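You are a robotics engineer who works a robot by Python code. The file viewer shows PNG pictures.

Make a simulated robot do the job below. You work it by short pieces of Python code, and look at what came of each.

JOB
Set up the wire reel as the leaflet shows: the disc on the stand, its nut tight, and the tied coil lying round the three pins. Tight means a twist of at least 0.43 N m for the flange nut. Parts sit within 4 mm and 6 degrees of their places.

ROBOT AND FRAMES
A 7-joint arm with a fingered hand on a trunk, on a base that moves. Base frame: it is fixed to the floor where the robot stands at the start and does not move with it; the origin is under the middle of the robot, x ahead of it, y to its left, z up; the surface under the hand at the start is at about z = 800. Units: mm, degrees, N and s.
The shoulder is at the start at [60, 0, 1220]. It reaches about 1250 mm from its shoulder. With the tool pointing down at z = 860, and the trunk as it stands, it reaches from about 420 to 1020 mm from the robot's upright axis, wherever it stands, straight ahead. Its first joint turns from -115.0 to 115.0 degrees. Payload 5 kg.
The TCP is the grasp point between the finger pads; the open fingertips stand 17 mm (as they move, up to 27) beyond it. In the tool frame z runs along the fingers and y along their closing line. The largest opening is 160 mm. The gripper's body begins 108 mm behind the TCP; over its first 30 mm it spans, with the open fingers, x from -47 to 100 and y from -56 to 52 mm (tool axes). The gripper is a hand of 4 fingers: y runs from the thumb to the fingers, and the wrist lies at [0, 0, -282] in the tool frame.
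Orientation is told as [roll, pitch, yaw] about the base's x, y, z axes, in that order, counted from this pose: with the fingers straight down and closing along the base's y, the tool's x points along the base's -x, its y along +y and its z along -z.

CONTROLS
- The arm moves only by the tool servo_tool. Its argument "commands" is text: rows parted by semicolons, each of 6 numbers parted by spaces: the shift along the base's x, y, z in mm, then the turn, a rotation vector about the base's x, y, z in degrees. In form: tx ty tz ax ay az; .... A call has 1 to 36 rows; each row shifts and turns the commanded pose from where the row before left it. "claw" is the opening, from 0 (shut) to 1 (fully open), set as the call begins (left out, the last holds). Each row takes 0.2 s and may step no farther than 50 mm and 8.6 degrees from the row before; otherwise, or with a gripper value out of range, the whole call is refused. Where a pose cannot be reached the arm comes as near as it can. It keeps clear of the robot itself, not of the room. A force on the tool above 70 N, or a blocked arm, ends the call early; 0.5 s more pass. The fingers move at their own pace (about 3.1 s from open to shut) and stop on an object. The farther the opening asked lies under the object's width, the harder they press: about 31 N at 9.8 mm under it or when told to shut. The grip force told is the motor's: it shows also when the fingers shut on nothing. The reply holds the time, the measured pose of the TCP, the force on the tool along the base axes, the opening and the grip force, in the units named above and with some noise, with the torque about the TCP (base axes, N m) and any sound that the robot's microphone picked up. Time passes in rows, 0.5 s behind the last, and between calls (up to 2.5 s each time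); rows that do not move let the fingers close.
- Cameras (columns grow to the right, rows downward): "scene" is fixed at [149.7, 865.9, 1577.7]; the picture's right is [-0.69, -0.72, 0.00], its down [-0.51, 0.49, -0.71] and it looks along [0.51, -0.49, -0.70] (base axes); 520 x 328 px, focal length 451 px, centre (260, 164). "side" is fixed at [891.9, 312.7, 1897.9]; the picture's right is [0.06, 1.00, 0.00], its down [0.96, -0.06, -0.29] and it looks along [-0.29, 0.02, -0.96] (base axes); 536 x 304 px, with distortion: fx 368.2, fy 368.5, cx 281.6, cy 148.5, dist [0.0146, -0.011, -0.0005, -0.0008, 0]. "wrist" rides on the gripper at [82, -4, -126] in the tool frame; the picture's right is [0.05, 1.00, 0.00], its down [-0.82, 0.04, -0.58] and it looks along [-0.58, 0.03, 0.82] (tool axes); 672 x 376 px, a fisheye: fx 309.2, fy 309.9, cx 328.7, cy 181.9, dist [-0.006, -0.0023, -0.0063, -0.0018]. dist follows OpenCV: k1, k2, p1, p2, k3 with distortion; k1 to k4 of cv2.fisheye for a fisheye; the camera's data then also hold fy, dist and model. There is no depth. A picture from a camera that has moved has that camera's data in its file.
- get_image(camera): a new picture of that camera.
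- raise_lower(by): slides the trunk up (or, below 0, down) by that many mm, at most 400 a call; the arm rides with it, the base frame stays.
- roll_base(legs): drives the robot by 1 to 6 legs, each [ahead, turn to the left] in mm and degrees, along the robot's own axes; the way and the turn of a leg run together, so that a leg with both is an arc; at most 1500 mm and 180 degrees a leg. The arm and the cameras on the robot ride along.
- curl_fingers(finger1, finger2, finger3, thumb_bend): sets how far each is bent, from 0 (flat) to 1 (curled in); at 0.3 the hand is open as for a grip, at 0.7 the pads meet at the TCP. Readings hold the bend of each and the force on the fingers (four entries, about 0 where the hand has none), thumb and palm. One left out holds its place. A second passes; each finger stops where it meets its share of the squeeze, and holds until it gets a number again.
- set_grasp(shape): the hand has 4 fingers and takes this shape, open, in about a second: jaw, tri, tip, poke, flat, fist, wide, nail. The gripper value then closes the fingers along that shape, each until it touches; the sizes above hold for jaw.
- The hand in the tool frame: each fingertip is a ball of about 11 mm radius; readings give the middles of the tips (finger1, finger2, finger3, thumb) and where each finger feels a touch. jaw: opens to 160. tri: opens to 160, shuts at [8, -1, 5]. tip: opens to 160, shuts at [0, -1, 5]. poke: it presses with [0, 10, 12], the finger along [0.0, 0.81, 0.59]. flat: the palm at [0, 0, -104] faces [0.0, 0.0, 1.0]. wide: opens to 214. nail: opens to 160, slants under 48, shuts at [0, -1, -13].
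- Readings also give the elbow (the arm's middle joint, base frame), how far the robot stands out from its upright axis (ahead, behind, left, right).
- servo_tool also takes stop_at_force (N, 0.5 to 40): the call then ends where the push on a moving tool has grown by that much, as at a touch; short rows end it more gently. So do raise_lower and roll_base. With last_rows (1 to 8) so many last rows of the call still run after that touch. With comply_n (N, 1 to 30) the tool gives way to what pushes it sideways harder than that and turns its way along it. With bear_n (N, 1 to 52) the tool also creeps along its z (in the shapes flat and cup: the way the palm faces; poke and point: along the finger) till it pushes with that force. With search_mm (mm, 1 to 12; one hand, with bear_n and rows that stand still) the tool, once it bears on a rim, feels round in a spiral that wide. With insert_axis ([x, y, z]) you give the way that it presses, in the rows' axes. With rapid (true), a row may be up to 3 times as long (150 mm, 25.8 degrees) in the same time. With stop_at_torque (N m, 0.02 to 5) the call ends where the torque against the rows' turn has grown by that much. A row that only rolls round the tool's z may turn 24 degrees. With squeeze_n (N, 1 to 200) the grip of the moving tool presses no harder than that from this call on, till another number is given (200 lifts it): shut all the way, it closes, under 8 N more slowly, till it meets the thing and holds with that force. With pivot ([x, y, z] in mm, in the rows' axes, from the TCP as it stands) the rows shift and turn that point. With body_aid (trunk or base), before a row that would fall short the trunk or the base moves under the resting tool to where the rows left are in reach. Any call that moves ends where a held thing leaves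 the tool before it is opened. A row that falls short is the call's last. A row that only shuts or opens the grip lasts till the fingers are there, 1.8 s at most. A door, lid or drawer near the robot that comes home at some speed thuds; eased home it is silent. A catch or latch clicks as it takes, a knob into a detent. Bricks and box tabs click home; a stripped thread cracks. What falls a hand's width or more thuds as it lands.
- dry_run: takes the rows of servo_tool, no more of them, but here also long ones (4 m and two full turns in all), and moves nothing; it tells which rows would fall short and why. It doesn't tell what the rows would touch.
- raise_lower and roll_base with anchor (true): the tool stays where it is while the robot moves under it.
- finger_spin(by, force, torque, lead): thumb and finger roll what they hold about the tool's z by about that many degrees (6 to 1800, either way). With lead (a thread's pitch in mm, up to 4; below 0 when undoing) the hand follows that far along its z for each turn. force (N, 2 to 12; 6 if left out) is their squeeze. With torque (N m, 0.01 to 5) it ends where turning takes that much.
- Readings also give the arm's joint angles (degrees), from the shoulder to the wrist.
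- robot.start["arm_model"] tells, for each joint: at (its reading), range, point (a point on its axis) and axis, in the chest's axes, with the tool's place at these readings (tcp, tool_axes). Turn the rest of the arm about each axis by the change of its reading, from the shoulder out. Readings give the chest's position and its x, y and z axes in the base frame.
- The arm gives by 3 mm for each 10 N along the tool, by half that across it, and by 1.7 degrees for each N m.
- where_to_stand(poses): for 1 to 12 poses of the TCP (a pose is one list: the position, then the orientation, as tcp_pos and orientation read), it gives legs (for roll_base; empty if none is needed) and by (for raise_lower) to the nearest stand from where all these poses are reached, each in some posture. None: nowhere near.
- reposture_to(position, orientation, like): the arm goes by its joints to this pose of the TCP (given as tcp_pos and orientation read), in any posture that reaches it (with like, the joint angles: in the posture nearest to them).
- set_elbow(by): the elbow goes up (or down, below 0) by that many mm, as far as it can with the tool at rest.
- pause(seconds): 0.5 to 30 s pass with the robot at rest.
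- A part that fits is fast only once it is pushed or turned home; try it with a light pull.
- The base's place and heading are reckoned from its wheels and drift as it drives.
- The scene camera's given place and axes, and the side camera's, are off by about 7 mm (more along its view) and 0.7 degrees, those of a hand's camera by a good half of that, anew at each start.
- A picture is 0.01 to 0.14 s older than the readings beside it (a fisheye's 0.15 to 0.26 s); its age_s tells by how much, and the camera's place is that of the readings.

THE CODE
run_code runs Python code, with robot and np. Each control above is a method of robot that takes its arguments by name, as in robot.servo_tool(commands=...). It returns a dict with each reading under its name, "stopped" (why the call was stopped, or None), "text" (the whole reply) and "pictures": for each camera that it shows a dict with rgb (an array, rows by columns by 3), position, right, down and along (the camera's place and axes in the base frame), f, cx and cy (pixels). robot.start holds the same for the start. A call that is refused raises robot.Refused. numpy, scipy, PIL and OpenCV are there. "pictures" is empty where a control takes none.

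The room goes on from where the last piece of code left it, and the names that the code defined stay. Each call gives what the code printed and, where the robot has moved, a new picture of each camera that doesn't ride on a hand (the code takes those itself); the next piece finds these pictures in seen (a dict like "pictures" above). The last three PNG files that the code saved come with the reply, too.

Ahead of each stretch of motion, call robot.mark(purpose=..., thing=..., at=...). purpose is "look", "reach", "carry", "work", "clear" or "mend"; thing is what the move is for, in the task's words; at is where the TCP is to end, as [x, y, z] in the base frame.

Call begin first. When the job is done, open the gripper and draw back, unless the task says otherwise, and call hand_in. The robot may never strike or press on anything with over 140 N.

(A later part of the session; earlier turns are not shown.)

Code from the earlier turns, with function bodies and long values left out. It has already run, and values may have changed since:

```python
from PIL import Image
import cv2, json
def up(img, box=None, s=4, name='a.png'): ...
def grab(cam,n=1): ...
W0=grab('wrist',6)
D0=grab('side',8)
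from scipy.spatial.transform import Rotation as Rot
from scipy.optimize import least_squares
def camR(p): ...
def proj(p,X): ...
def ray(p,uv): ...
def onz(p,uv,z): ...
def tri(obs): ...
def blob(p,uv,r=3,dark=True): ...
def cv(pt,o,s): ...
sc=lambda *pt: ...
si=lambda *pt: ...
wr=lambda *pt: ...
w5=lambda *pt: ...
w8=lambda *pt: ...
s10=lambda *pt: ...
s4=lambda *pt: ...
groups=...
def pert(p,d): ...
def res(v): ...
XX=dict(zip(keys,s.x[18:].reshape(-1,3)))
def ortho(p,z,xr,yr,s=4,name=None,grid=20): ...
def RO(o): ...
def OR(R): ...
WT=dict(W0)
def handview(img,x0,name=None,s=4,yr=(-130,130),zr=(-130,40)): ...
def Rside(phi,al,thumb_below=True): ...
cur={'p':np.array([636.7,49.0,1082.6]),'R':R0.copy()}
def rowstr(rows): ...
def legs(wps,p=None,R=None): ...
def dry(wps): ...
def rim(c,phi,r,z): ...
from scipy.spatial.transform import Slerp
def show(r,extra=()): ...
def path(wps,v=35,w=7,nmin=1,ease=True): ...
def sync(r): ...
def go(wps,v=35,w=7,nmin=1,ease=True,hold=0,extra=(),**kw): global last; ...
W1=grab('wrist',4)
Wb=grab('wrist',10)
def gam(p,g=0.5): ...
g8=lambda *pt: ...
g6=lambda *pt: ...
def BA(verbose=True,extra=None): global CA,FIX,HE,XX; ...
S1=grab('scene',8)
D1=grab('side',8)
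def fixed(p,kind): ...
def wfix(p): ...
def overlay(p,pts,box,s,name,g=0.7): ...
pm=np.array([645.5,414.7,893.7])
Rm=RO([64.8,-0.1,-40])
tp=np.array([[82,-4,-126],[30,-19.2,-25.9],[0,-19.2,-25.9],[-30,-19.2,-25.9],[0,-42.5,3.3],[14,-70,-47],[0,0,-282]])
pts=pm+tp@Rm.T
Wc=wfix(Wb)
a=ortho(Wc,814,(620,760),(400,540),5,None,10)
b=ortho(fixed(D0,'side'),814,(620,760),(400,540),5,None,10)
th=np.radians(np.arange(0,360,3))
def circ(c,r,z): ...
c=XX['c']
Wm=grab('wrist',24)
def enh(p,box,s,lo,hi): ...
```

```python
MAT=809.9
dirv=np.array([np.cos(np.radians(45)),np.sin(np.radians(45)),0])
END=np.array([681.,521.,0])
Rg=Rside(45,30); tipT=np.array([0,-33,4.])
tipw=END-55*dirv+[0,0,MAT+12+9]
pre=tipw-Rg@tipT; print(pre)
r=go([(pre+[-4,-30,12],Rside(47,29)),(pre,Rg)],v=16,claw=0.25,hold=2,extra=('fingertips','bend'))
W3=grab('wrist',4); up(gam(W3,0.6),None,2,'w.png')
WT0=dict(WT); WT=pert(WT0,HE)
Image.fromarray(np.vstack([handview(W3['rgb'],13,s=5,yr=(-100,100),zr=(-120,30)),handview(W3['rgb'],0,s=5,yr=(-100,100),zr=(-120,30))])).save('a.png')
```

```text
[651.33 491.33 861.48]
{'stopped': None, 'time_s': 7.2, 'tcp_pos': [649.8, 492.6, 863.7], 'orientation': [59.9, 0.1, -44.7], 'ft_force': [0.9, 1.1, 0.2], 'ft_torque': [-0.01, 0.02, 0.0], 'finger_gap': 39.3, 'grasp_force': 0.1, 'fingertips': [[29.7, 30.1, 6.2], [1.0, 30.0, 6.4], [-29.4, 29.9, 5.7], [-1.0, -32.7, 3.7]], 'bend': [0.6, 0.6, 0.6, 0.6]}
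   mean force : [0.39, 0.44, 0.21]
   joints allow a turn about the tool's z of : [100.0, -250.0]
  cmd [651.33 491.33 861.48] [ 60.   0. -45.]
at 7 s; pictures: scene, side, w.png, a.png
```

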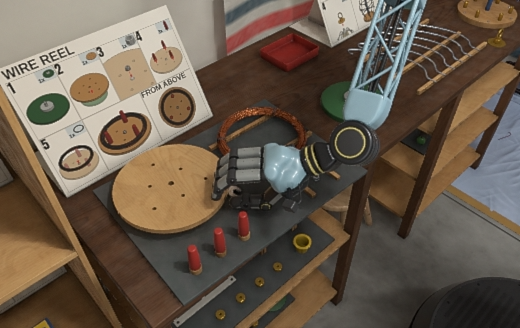

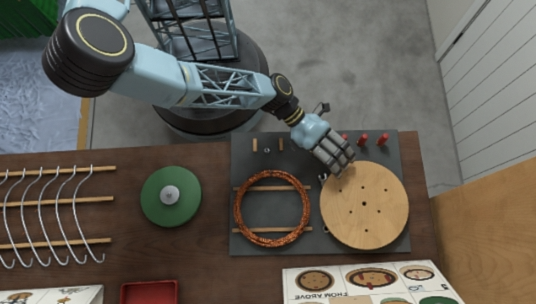

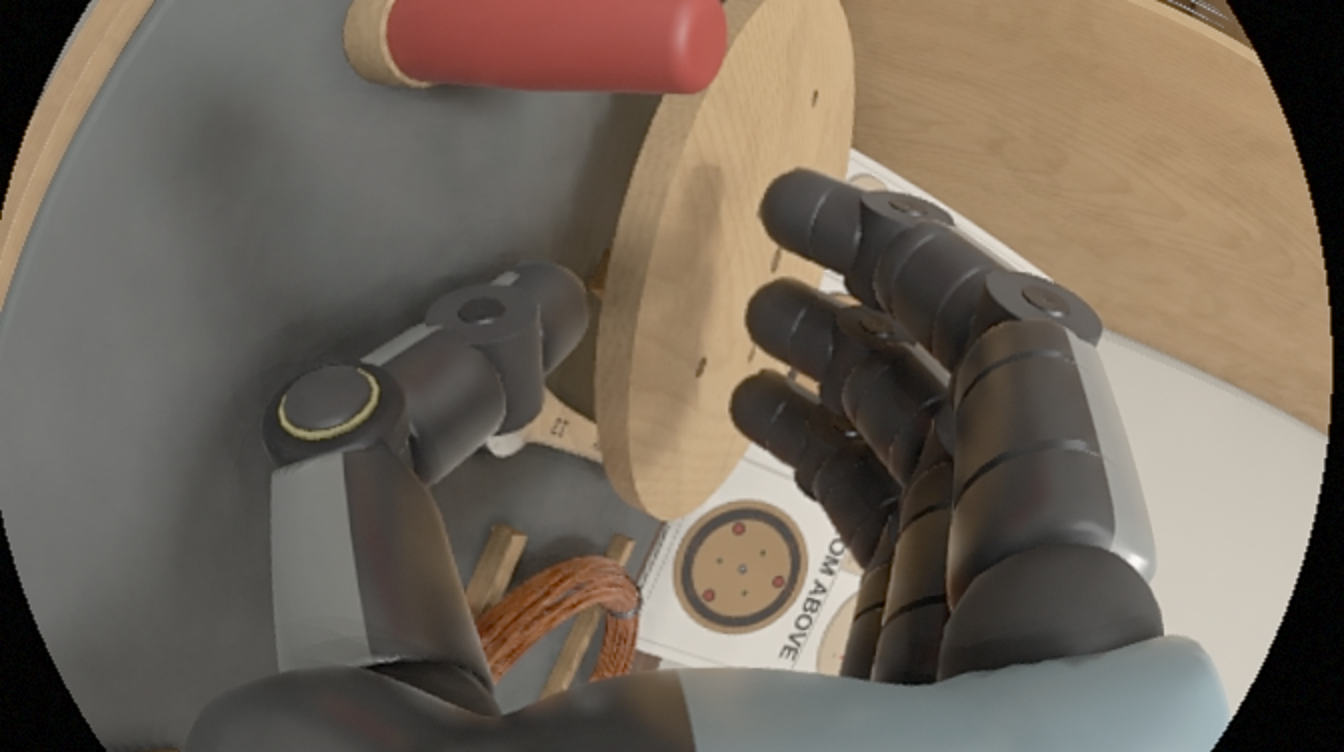

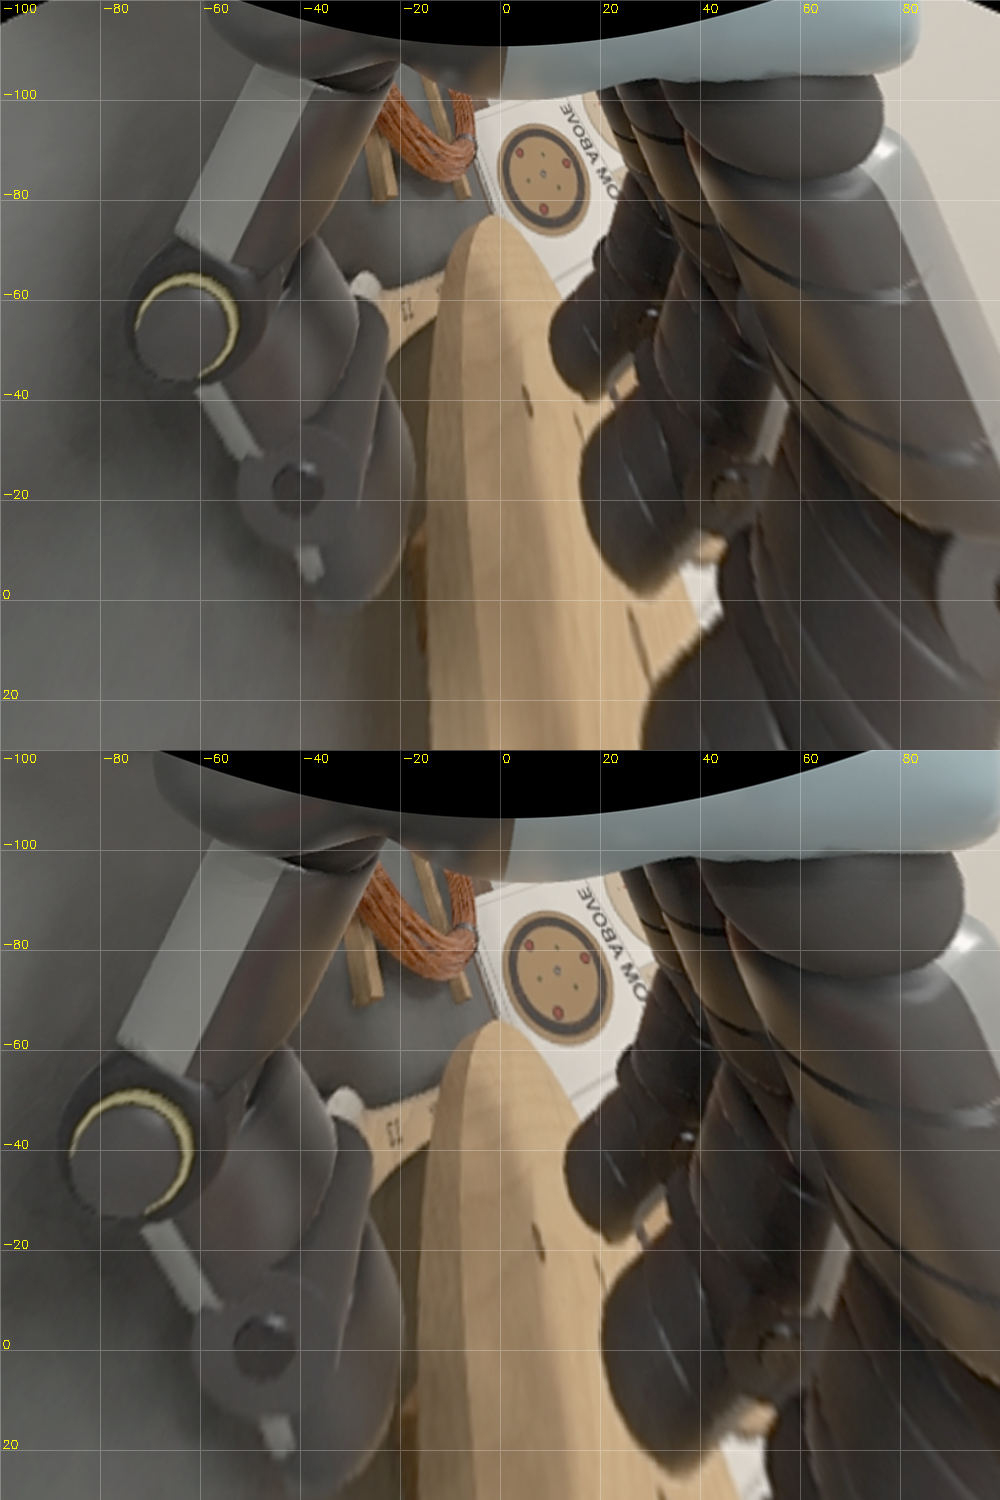

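```python
W3c=wfix(W3)
pts=np.vstack([circ(c,125,c[2]),circ(c,125,c[2]-12),circ(XX['pinR'],8,XX['pinR'][2])[::6],circ(XX['pinR'],11,MAT)[::6],[XX[k] for k in groups['disc']],[[695,505,MAT],[694,519,MAT]]])
overlay(W3c,pts,(150,0,450,270),4,'a.png',0.6)
print('batten',onz(W3c,[wr(587,285),wr(597,262)],MAT))
for tipend in ([690,533],[688,529]):
    Rg=Rside(45,28.5); p_=np.r_[tipend,MAT+12]-Rg@tipT
    print(p_,'pin in tool',Rg.T@(XX['pinR']-p_))
```

```text
batten [[694.99 502.67 809.9 ]
 [694.68 511.68 809.9 ]]
[698.65 541.65 852.81] pin in tool [  72.61  -23.   -107.83]
[696.65 537.65 852.81] pin in tool [  74.02  -20.97 -104.1 ]
at 7 s; pictures: a.png
```

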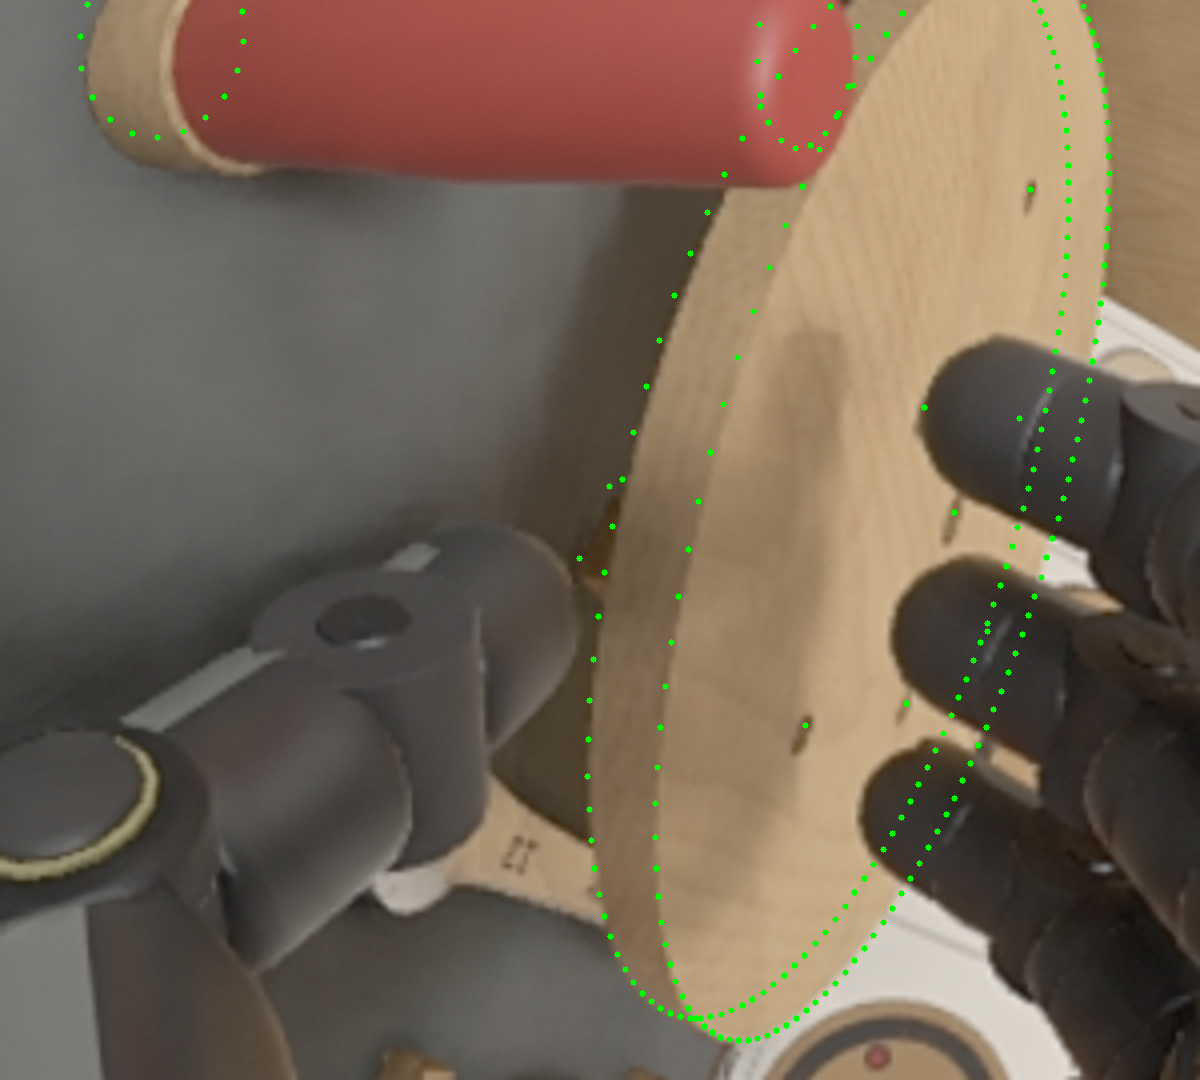

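```python
Rg=Rside(45,28.5)
END=np.array([687.,530.,0])
sync(last)
p1=END-56*dirv+[0,0,MAT+12+3]-Rg@tipT
p2=p1+[0,0,-8]
rows=legs([(cur['p']+(p1-cur['p'])*t,Slerp([0,1],Rot.from_matrix([cur['R'],Rg]))(t).as_matrix()) for t in (0.35,0.7,1)])+[np.array([0,0,-1.,0,0,0])]*9
r=robot.servo_tool(commands=rowstr(rows),stop_at_force=2.0); last=r; show(r,('fingertips','finger forces')); print(r['text']); print(p1)
```

```text
{'stopped': "stopped in row 5: the force on the tool changed by as much as was asked; the commanded pose now lies on the row's line, as far along as the tool got", 'time_s': 8.8, 'tcp_pos': [655.8, 497.9, 854.4], 'orientation': [61.2, 0.1, -45.1], 'ft_force': [-0.5, 0.0, 1.1], 'ft_torque': [-0.03, 0.02, 0.01], 'finger_gap': 39.1, 'grasp_force': 0.1, 'fingertips': [[29.4, 31.0, 5.7], [0.5, 31.3, 5.0], [-29.4, 29.9, 5.7], [-0.8, -31.8, 3.7]], 'finger forces': [0.1, 0.1, 0.0, 0.1, 0.7, 0.1]}
   touch : [None, None, None, [0.0, -75.8, -45.9]]
   joints allow a turn about the tool's z of : [100.0, -250.0]
   stopped in row 5 : the force on the tool changed by as much as was asked; the commanded pose now lies on the row's line, as far along as the tool got
time_s: 8.8
tcp_pos: [655.8, 497.9, 854.4]
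orientation: [61.2, 0.1, -45.1]
ft_force: [-0.5, 0.0, 1.1]
ft_torque: [-0.03, 0.02, 0.01]
finger_gap: 39.1
grasp_force: 0.1
shape: jaw
bend: [0.6, 0.6, 0.6, 0.6]
finger forces: [0.1, 0.1, 0.0, 0.1, 0.7, 0.1]
fingertips: [[29.4, 31.0, 5.7], [0.5, 31.3, 5.0], [-29.4, 29.9, 5.7], [-0.8, -31.8, 3.7]]
touch: [-, -, -, [0.0, -75.8, -45.9]]
joint angles: [1.5, 73.6, 44.8, 116.6, -0.3, -52.9, -50.5]
elbow: [546.2, 19.8, 1330.1]
joints allow a turn about the tool's z of: [100.0, -250.0]
trunk travel left (down, up): [-575.0, 415.0]
robot x, y, heading: [2.4, 2.1, -0.1]
stands out: [709.0, 310.0, 550.0, 350.0]
chest position: [-0.5, -0.9, 1219.1]
chest axes: [[1.0, 0.0, -0.0001], [0.0, 1.0, -0.0001], [0.0001, 0.0001, 1.0]]
stopped in row 5: the force on the tool changed by as much as was asked; the commanded pose now lies on the row's line, as far along as the tool got
[656.05 499.05 855.81]
at 9 s; pictures: scene, side
```

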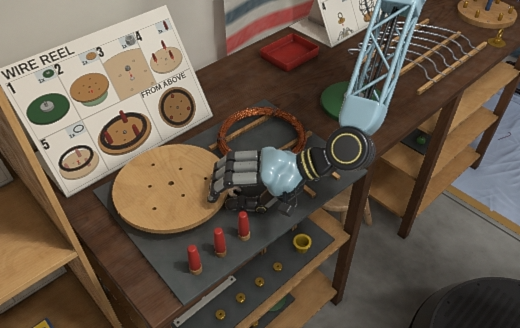

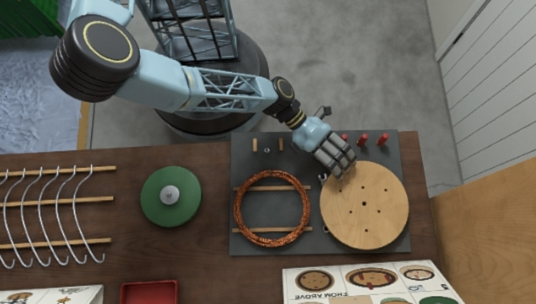

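```python
sync(last); cur['p']=np.array([656.05,499.05,854.2]); cur['R']=Rg
ipc=np.array([0,-75.8,-45.9]); Rg2=Rside(45,30.6)
pc=cur['p']+Rg@ipc
p1=pc+10*dirv+[0,0,0.3]-Rg2@ipc; p2=p1+46*dirv
r=go([(p1,Rg2),(p2,Rg2)],v=5,ease=False,stop_at_force=6,hold=2,extra=('fingertips','finger forces'))
W4=grab('wrist',4); up(gam(W4,0.6),None,2,'w.png')
def holes(S,D,guess,r=3):
    Sf,Df=fixed(S,'scene'),fixed(D,'side'); out={}
    for k,g in guess.items():
        try:
            a=blob(S,proj(Sf,g)[0],r); b=blob(D,proj(Df,g)[0],r); out[k]=tri([(Sf,a),(Df,b)]); print(k,out[k])
        except Exception as e: print(k,e)
    return out
S=grab('scene',4); D=grab('side',4)
h=holes(S,D,{k:XX[k] for k in ('c','o_far','o_l','i_l')})
```

```text
{'stopped': "stopped in row 3: the force on the tool changed by as much as was asked; the commanded pose now lies on the row's line, as far along as the tool got", 'time_s': 9.9, 'tcp_pos': [662.3, 501.2, 852.8], 'orientation': [60.2, 0.1, -45.2], 'ft_force': [-0.2, -0.2, 1.7], 'ft_torque': [-0.09, 0.02, -0.02], 'finger_gap': 40.1, 'grasp_force': 0.2, 'fingertips': [[29.4, 31.0, 5.7], [0.5, 31.3, 5.0], [-29.4, 29.9, 5.7], [-0.2, -33.0, 3.9]], 'finger forces': [0.0, 0.0, 0.0, 0.0, 0.7, 0.0]}
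   touch : [None, None, None, [0.5, -76.4, -45.9]]
   joints allow a turn about the tool's z of : [100.0, -250.0]
   stopped in row 3 : the force on the tool changed by as much as was asked; the commanded pose now lies on the row's line, as far along as the tool got
  cmd [662.3 501.2 852.8] [ 60.2   0.1 -45.2]
c (array([764.45, 557.73, 850.52]), [array([-0.,  0.]), array([-0., -0.])])
o_far (array([838.88, 554.62, 850.64]), [array([ 0., -0.]), array([0., 0.])])
o_l (array([730.11, 624.18, 850.55]), [array([ 0., -0.]), array([0., 0.])])
i_l (array([788.78, 596.39, 850.62]), [array([ 0., -0.]), array([0., 0.])])
at 10 s; pictures: scene, side, w.png
```

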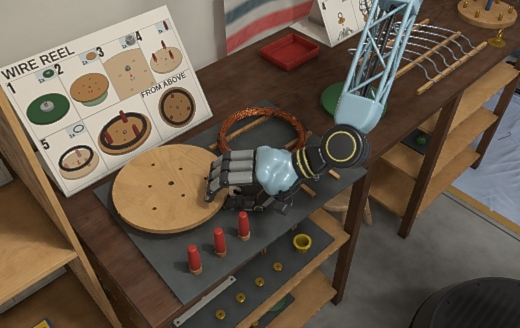

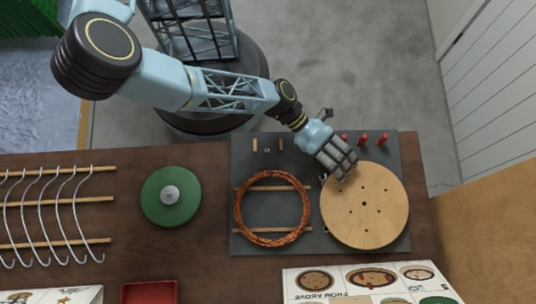

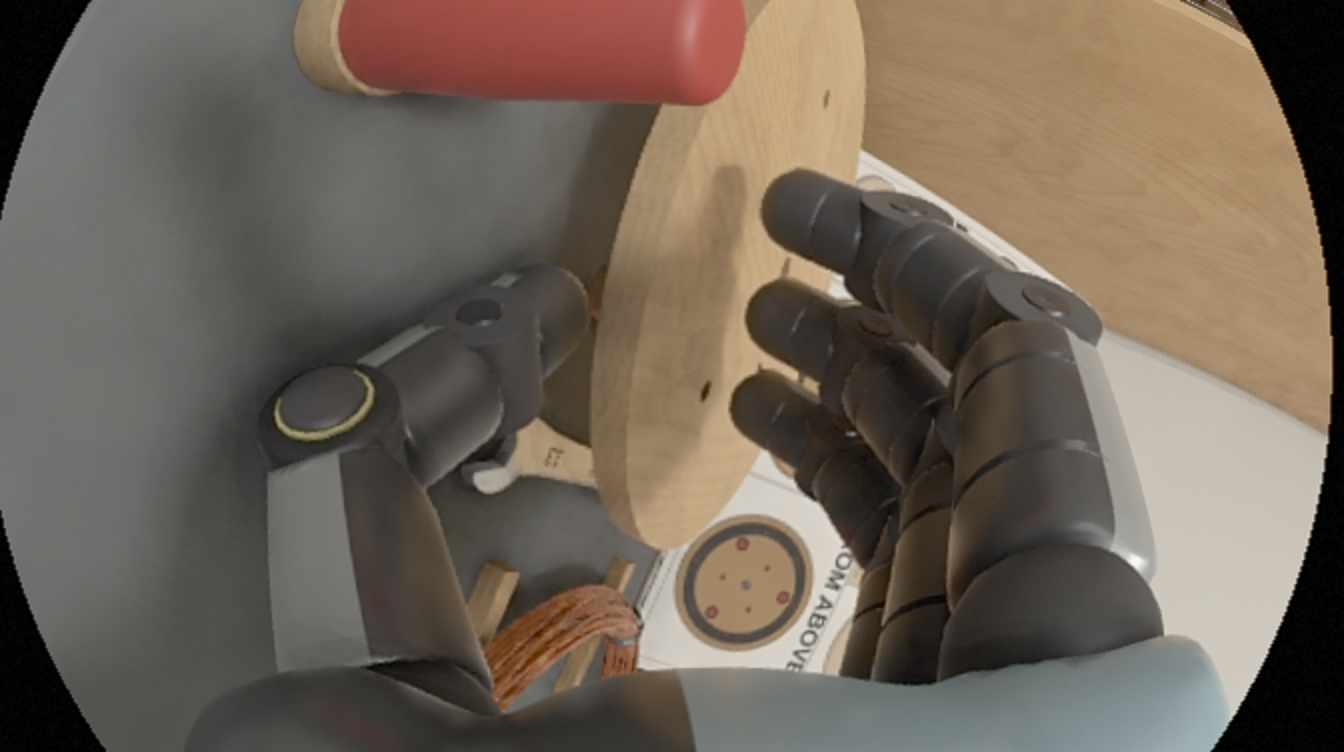

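```python
print(p1,p2)
m=np.array(last['tcp_pos']); s_=(m-p1)@dirv; cur['p']=p1+s_*dirv; cur['R']=Rg2; print(s_,cur['p'])
r=go([(cur['p']+3*dirv+[0,0,1.2],Rg2),(p2+[0,0,1.2],Rg2)],v=4,ease=False,stop_at_force=7,hold=2,extra=('fingertips','finger forces'))
W4=grab('wrist',4); up(gam(W4,0.6),None,2,'w.png')
S=grab('scene',4); D=grab('side',4)
h=holes(S,D,{k:XX[k] for k in ('c','o_far','o_l','i_l')})
```

```text
[664.24 507.24 851.67] [696.77 539.77 851.67]
-5.647361892529679 [660.25 503.25 851.67]
{'stopped': None, 'time_s': 13.4, 'tcp_pos': [697.0, 538.8, 854.0], 'orientation': [60.2, 0.2, -45.2], 'ft_force': [-2.7, 0.3, -0.6], 'ft_torque': [0.02, 0.05, -0.02], 'finger_gap': 38.5, 'grasp_force': 0.1, 'fingertips': [[29.4, 31.0, 5.7], [0.5, 31.3, 5.0], [-29.4, 29.9, 5.7], [-0.2, -32.9, 5.3]], 'finger forces': [0.1, 0.0, 0.0, 0.0, 3.6, 0.1]}
   mean force : [-2.17, 0.48, -1.47]
   touch : [None, None, None, [-12.3, -33.7, 1.1]]
   joints allow a turn about the tool's z of : [110.0, -260.0]
  cmd [696.77 539.77 852.87] [ 59.4   0.  -45. ]
c (array([747.32, 547.29, 844.33]), [array([ 2.6, -0.2]), array([1.7, 0.9])])
o_far (array([833.65, 554.92, 852.34]), [array([-0.2,  0. ]), array([-0.2, -0.1])])
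o_l (array([726.06, 616.26, 848.91]), [array([ 0.2, -0. ]), array([0.1, 0.1])])
i_l (array([801.2 , 608.21, 846.64]), [array([-1.5,  0. ]), array([-1.1, -0.5])])
at 13 s; pictures: scene, side, w.png
```

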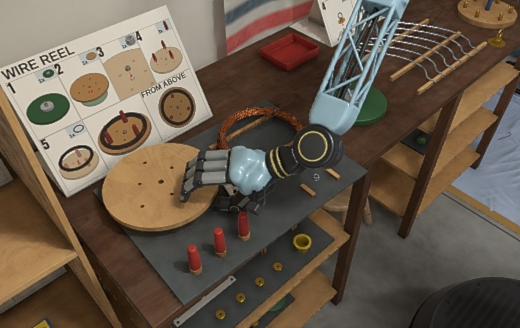

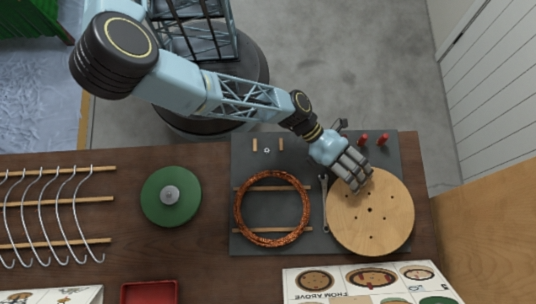

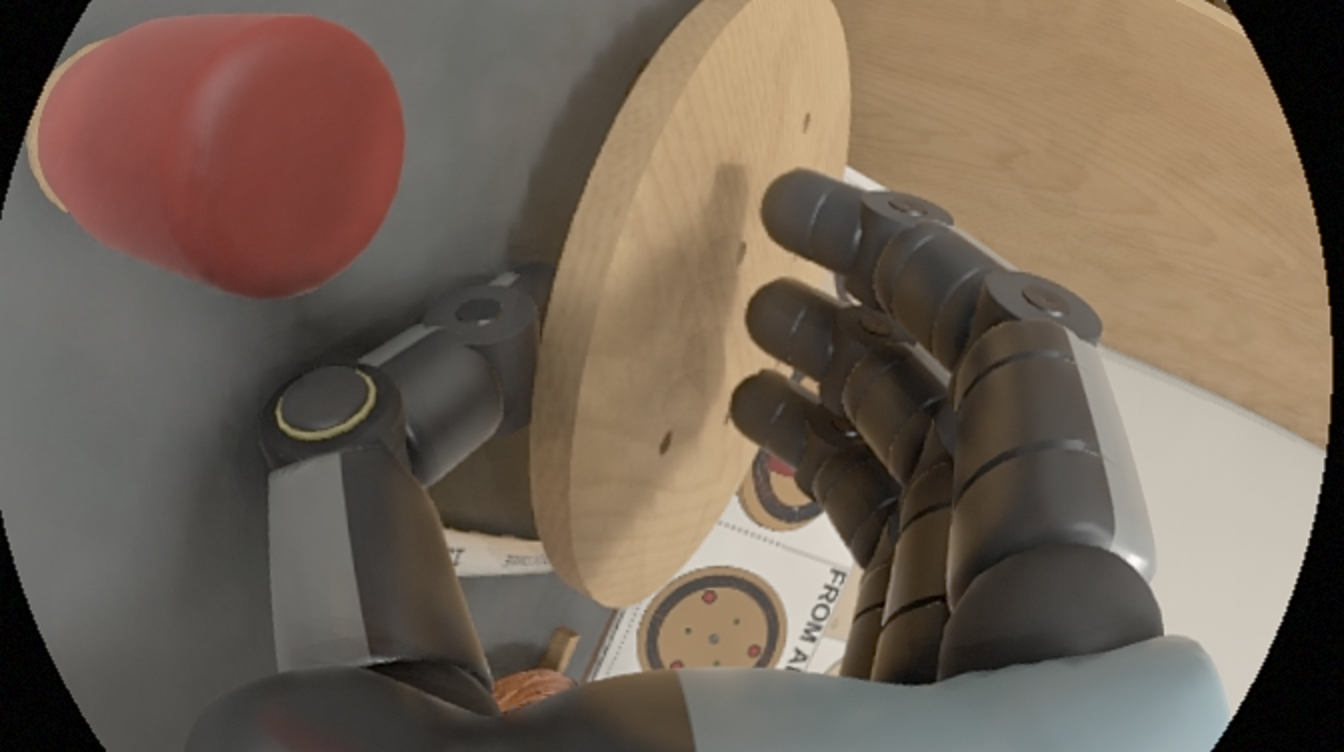

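```python
HP={k:XX[k]-XX['c'] for k in groups['disc']}
for k in HP: HP[k][2]=0
print({k:(np.hypot(*v[:2]).round(1),np.degrees(np.arctan2(v[1],v[0])).round(1)) for k,v in HP.items()})
def finddark(p,box,thr=25):
    g=p['frgb'].mean(2); bg=cv2.medianBlur(g.astype(np.uint8),9).astype(float); d=bg-g
    rb=cv2.medianBlur(p['rgb'],9).astype(float); wood=(rb[...,0]>110)&(rb[...,0]>rb[...,2]*1.3)&(rb[...,1]>0.65*rb[...,0])
    mx=cv2.dilate(d.astype(np.float32),np.ones((5,5)))
    ys,xs=np.nonzero((d>thr)&(d>=mx-1e-3)&wood)
    return np.array([blob(p,(x,y),3) for x,y in zip(xs,ys) if box[0]<x<box[2] and box[1]<y<box[3]])
def fitdisc(views,dets,c0,rv0=(0,0,0),gate=(12,5,2,1.2),ks=None):
    ks=ks or list(HP); P=np.array([HP[k] for k in ks]); v=np.r_[c0,rv0].astype(float)
    def pts(v): return v[:3]+Rot.from_rotvec(np.radians(v[3:])).apply(P)
    for gt in gate:
        M=[]
        for p,d in zip(views,dets):
            uv=proj(p,pts(v)); D_=np.linalg.norm(uv[:,None]-d[None],axis=2)
            M.append([(i,d[D_[i].argmin()]) for i in range(len(P)) if D_[i].min()<gt])
        f=lambda v: np.concatenate([(proj(p,pts(v)[[i for i,_ in m]])-np.array([u for _,u in m])).ravel() for p,m in zip(views,M) if m])
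        s=least_squares(f,v,loss='soft_l1',f_scale=0.3); v=s.x
    print('disc',v,'n',[[ks[i] for i,_ in m] for m in M],'rms',np.sqrt(np.mean(s.fun**2)))
    return v
Sf,Df=fixed(S,'scene'),fixed(D,'side')
ds=finddark(S,(110,150,200,220)); dd=finddark(D,(335,180,410,250)); print(ds,dd)
dv=fitdisc([Sf,Df],[ds,dd],XX['c']+[17,15,0])
pm=np.array(last['tcp_pos']); Rm=RO(last['orientation'])
tipw=pm+Rm@np.array([0,-33,4.]); print('tip',tipw,'r',np.linalg.norm((tipw-dv[:3])[:2]),'along,perp',(dv[:3]-tipw)@dirv,(dv[:3]-tipw)@np.array([-dirv[1],dirv[0],0]))
ortho(Df,850,(600,960),(400,760),3,'a.png')
```

```text
{'c': (np.float64(0.0), np.float64(0.0)), 'o_far': (np.float64(74.8), np.float64(-2.4)), 'o_r': (np.float64(74.6), np.float64(-122.4)), 'o_l': (np.float64(74.6), np.float64(117.2)), 'i_near': (np.float64(45.7), np.float64(177.5)), 'i_r': (np.float64(45.9), np.float64(-62.3)), 'i_l': (np.float64(45.8), np.float64(57.4))}
[[126.02 151.57]
 [122.14 152.76]
 [114.07 153.49]
 [144.41 162.4 ]
 [187.68 166.08]
 [171.24 167.22]
 [160.64 181.23]
 [139.24 183.48]
 [171.66 193.54]
 [141.86 205.84]] [[367.94 192.73]
 [391.8  196.72]
 [369.3  209.4 ]
 [355.41 217.22]
 [383.93 217.97]
 [370.56 236.83]]
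disc [782.73 571.26 851.18   0.43   0.35  -2.49] n [['c', 'o_far', 'o_l', 'i_near', 'i_r', 'i_l'], ['c', 'o_far', 'o_l', 'i_near', 'i_r', 'i_l']] rms 0.19260513133592255
tip [687.75 529.77 823.38] r 103.65202242072328 along,perp 96.5050499630267 -37.8221771390786
at 13 s; pictures: a.png
```

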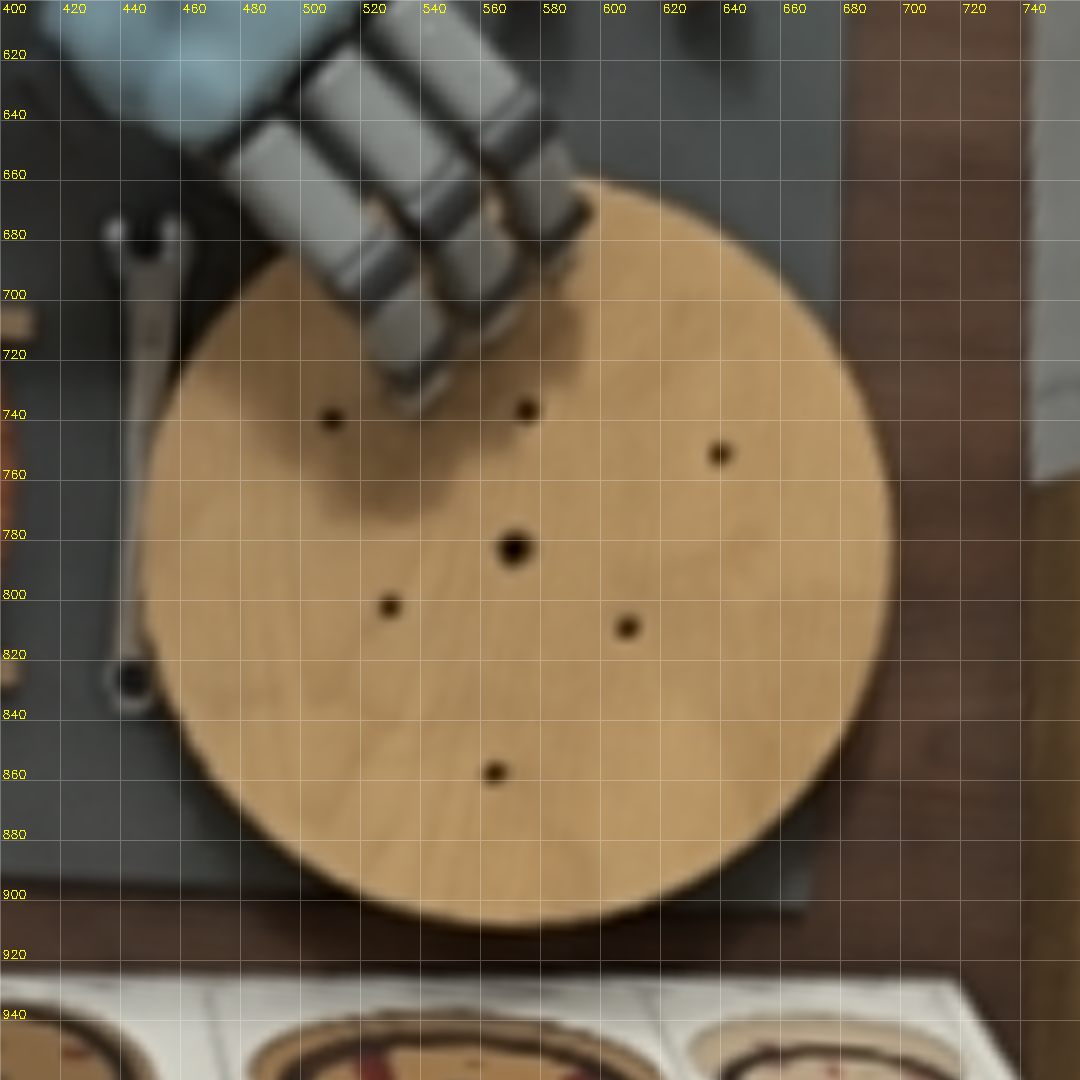

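```python
robot.mark(purpose='mend',thing='disc',at=[697.,540.,880.])
cur['p']=np.array([696.77,539.77,852.87]); cur['R']=Rg2
t60=np.array([0,-33,4.]); t55=np.array([0,-42.8,3.5])
Ra=Rside(45,22); pa=np.array([686.,529.5,837])-Ra@t60
r=go([(pa,Ra)],v=4,w=2.5,ease=False,extra=('finger forces',))
Rb=Rside(45,17); pb=np.array([685.5,529.,839])-Rb@t55
r=go([(pb,Rb)],v=4,w=2.5,ease=False,hold=2,claw=0.375,squeeze_n=4,extra=('fingertips','finger forces'))
W4=grab('wrist',4); up(gam(W4,0.6),None,2,'w.png')
def discnow(c0,rv0=(0,0,0),n=4,**kw):
    global S,D,Sf,Df
    S=grab('scene',n); D=grab('side',n); Sf,Df=fixed(S,'scene'),fixed(D,'side')
    dets=[]
    for p,pf in ((S,Sf),(D,Df)):
        u=proj(pf,c0)[0]; dets.append(finddark(p,(u[0]-45,u[1]-38,u[0]+45,u[1]+38)))
    return fitdisc([Sf,Df],dets,c0,rv0,**kw)
def report(dv,tt=t55):
    pm=np.array(last['tcp_pos']); Rm=RO(last['orientation']); Rd=Rot.from_rotvec(np.radians(dv[3:])).as_matrix()
    tipw=pm+Rm@tt; q=Rd.T@(tipw-dv[:3]); n=Rd[:,2]
    print('tip',tipw,'r',np.hypot(*q[:2]).round(1),'below top',q[2].round(1),'| centre in tool',Rm.T@(dv[:3]-pm),'normal in tool',Rm.T@n,'alpha_rel',np.degrees(np.arctan2(-(Rm.T@n)[2],(Rm.T@n)[1])).round(1),'normal',n)
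dv=discnow(dv[:3]+[0,0,5],(0,5,-2.5)); report(dv)
```

```text
{'stopped': None, 'time_s': 14.8, 'tcp_pos': [692.8, 534.6, 867.8], 'orientation': [68.5, 0.1, -45.5], 'ft_force': [-2.0, 2.4, -1.9], 'ft_torque': [0.1, -0.02, -0.05], 'finger_gap': 40.6, 'grasp_force': 0.1, 'finger forces': [0.0, 0.0, 0.1, 0.0, 4.0, 0.0]}
   touch : [None, None, None, [-7.7, -30.1, 2.1]]
   joints allow a turn about the tool's z of : [90.0, -250.0]
  cmd [692.12 535.62 869.1 ] [ 68.   0. -45.]
{'stopped': None, 'time_s': 16.2, 'tcp_pos': [693.1, 534.2, 881.4], 'orientation': [73.6, 0.3, -45.3], 'ft_force': [-2.3, 3.0, -1.2], 'ft_torque': [0.08, 0.08, -0.04], 'finger_gap': 62.8, 'grasp_force': 0.1, 'fingertips': [[30.3, 40.2, 6.3], [0.4, 40.3, 6.1], [-30.1, 39.5, 5.5], [0.3, -45.4, 4.1]], 'finger forces': [0.1, 0.1, 0.0, 0.1, 3.7, 0.0]}
   mean force : [-1.64, 1.81, -0.4]
   touch : [None, None, None, [-9.1, -43.2, 2.5]]
   joints allow a turn about the tool's z of : [90.0, -240.0]
  cmd [691.98 535.48 880.95] [ 73.   0. -45.]
disc [783.91 570.76 854.26   0.41   3.79  -2.23] n [['c', 'o_far', 'o_l', 'i_near', 'i_r', 'i_l'], ['c', 'o_far', 'o_r', 'o_l', 'i_near', 'i_r', 'i_l']] rms 0.10904077859894444
tip [686.74 528.22 839.35] r 105.0 below top -20.9 | centre in tool [-38.03  -0.36  94.19] normal in tool [-0.05  0.97 -0.24] alpha_rel 14.1 normal [ 0.07 -0.01  1.  ]
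at 16 s; pictures: scene, side, w.png
```

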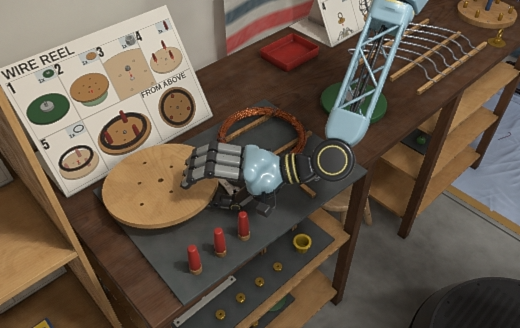

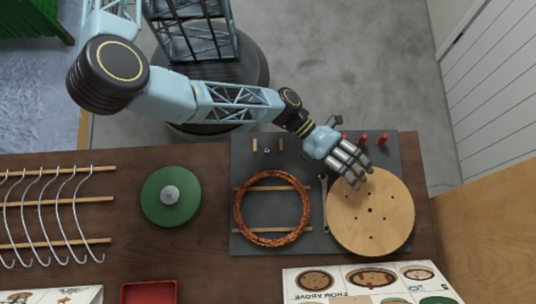

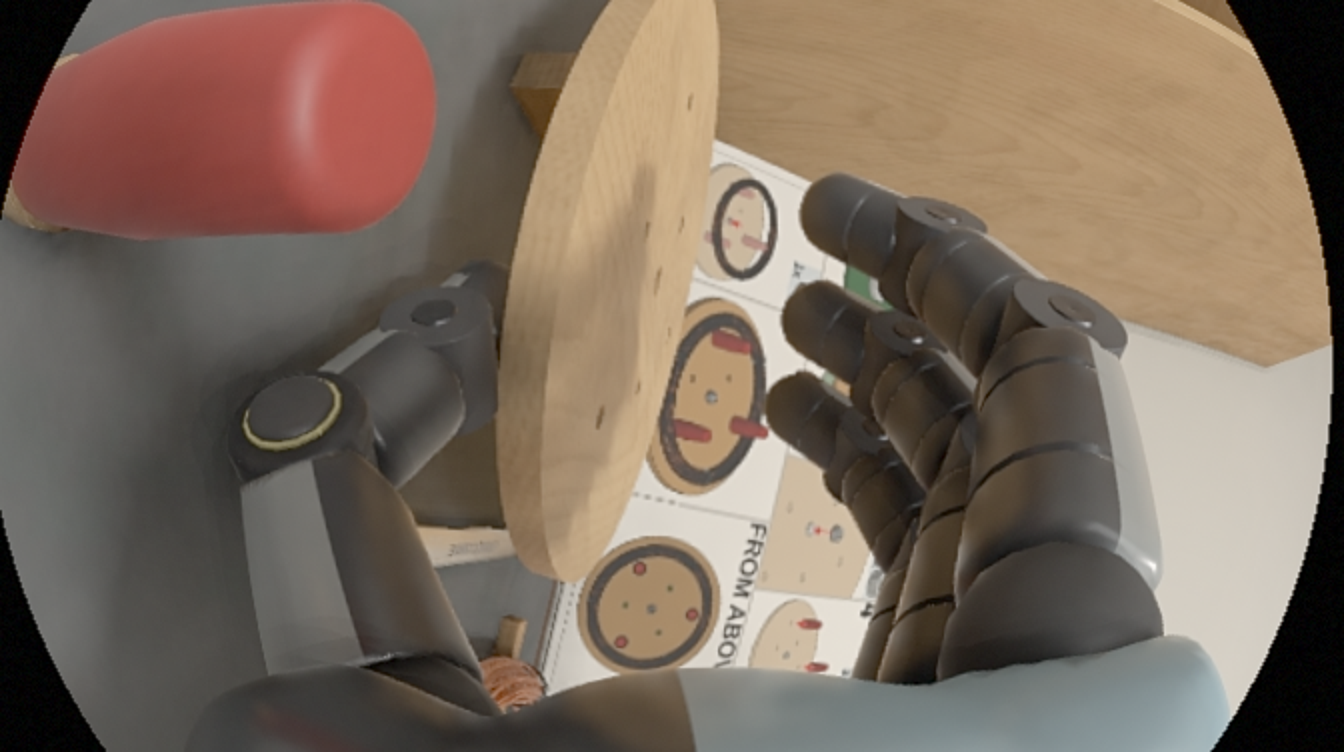

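```python
print('2nd batten',onz(wfix(W4),[wr(513,88),wr(525,55)],MAT))
r=robot.curl_fingers(finger2=0.83,thumb_bend=0.575); show(r,('fingertips','bend','finger forces'))
r=robot.pause(seconds=0.6); last=r; show(r,('fingertips','bend','finger forces'))
W4=grab('wrist',2); up(gam(W4,0.6),None,2,'w.png')
dv=discnow(dv[:3],dv[3:]); report(dv,np.array(last['fingertips'][3]))
```

```text
2nd batten [[702.44 605.24 809.9 ]
 [701.4  618.76 809.9 ]]
{'stopped': None, 'time_s': 17.5, 'tcp_pos': [693.8, 533.9, 879.5], 'orientation': [73.5, 0.3, -45.3], 'ft_force': [-2.1, 0.8, -2.3], 'ft_torque': [0.08, 0.07, -0.06], 'finger_gap': 75.3, 'grasp_force': 1.7, 'fingertips': [[30.3, 40.2, 6.3], [-0.5, 28.2, 4.1], [-30.1, 39.5, 5.5], [-0.1, -44.2, 3.9]], 'bend': [0.55, 0.61, 0.55, 0.54], 'finger forces': [0.0, 0.1, 0.1, 0.0, 3.7, 0.0]}
   mean force : [-2.12, 1.66, -1.59]
   touch : [None, None, None, [-8.4, -41.4, 1.2]]
{'stopped': None, 'time_s': 18.1, 'tcp_pos': [693.8, 533.9, 879.5], 'orientation': [73.5, 0.3, -45.3], 'ft_force': [-1.7, 1.5, -2.4], 'ft_torque': [0.08, 0.1, -0.02], 'finger_gap': 75.3, 'grasp_force': 1.8, 'fingertips': [[30.3, 40.2, 6.3], [0.1, 24.5, 1.9], [-30.1, 39.5, 5.5], [-0.1, -44.2, 3.9]], 'bend': [0.55, 0.65, 0.55, 0.54], 'finger forces': [0.1, 0.0, 0.1, 0.0, 3.8, 0.0]}
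   mean force : [-2.29, 1.65, -2.18]
   touch : [None, None, None, [-8.2, -41.5, 2.1]]
disc [783.92 570.84 854.4    0.43   3.79  -2.33] n [['c', 'o_far', 'o_l', 'i_near', 'i_r', 'i_l'], ['c', 'o_far', 'o_r', 'o_l', 'i_near', 'i_r', 'i_l']] rms 0.09241306431294251
tip [687.45 527.79 836.01] r 104.4 below top -24.3 | centre in tool [-37.26   1.69  93.4 ] normal in tool [-0.05  0.97 -0.24] alpha_rel 14.2 normal [ 0.07 -0.01  1.  ]
at 18 s; pictures: scene, side, w.png
```

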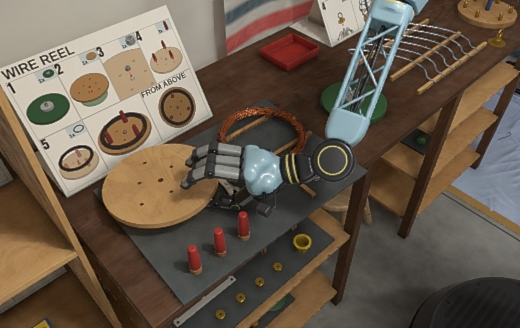

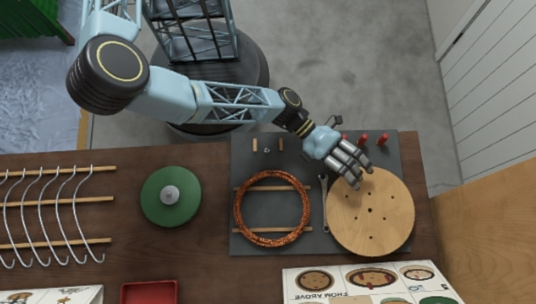

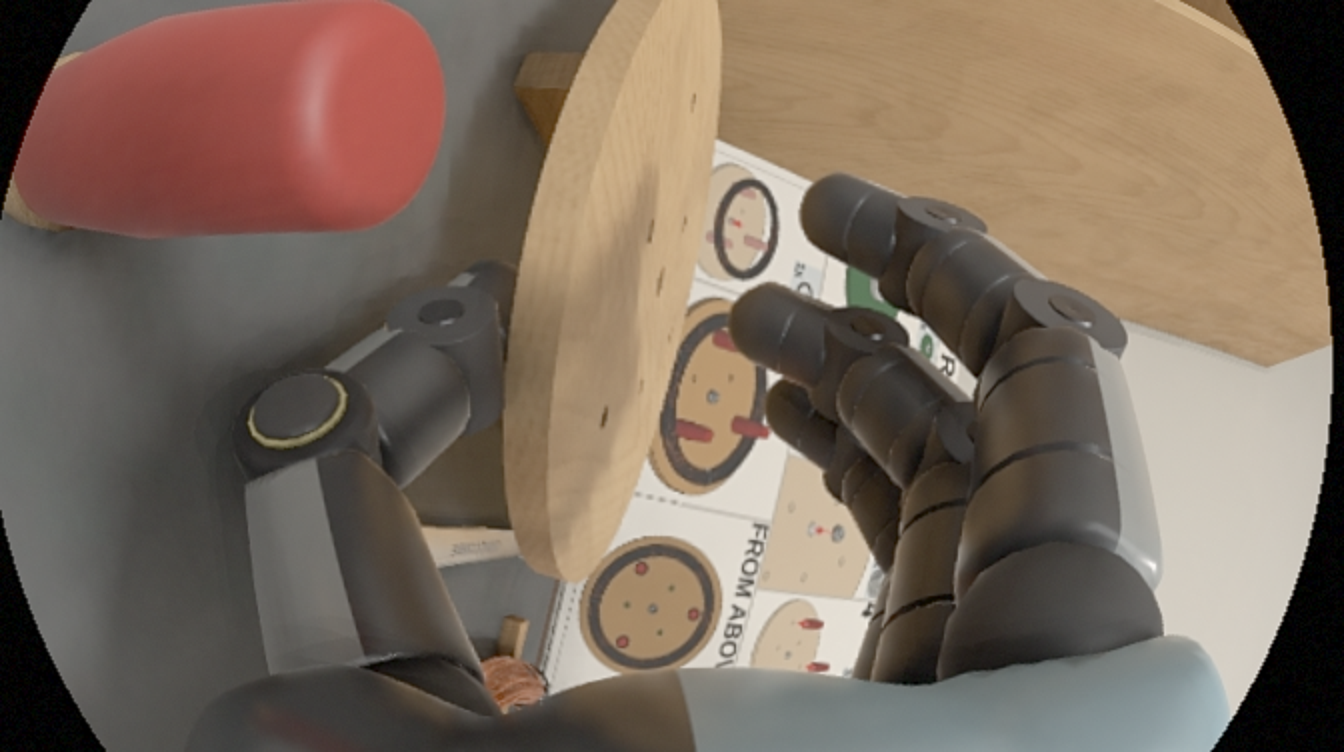

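```python
r=robot.pause(seconds=2.6); last=r; show(r,('fingertips','bend','finger forces'))
W4=grab('wrist',2); up(gam(W4,0.6),None,2,'w.png')
dv=discnow(dv[:3],dv[3:]); report(dv,np.array(last['fingertips'][3]))
```

```text
{'stopped': None, 'time_s': 20.7, 'tcp_pos': [693.8, 533.9, 879.5], 'orientation': [73.5, 0.3, -45.3], 'ft_force': [-2.4, 1.3, -1.8], 'ft_torque': [0.11, 0.08, -0.04], 'finger_gap': 75.3, 'grasp_force': 1.9, 'fingertips': [[30.3, 40.2, 6.3], [-0.3, 2.3, -6.8], [-30.1, 39.5, 5.5], [-0.1, -44.2, 3.9]], 'bend': [0.55, 0.76, 0.55, 0.54], 'finger forces': [0.1, 0.1, 0.1, 0.0, 3.6, 0.0]}
   mean force : [-2.21, 1.48, -2.03]
   touch : [None, None, None, [-8.3, -41.4, 1.7]]
disc [783.96 570.89 854.4    0.46   3.85  -2.37] n [['c', 'o_far', 'o_l', 'i_near', 'i_r', 'i_l'], ['c', 'o_far', 'o_r', 'o_l', 'i_near', 'i_r', 'i_l']] rms 0.09315815966893914
tip [687.45 527.79 836.01] r 104.5 below top -24.4 | centre in tool [-37.26   1.72  93.47] normal in tool [-0.05  0.97 -0.24] alpha_rel 14.1 normal [ 0.07 -0.01  1.  ]
at 21 s; pictures: scene, side, w.png
```

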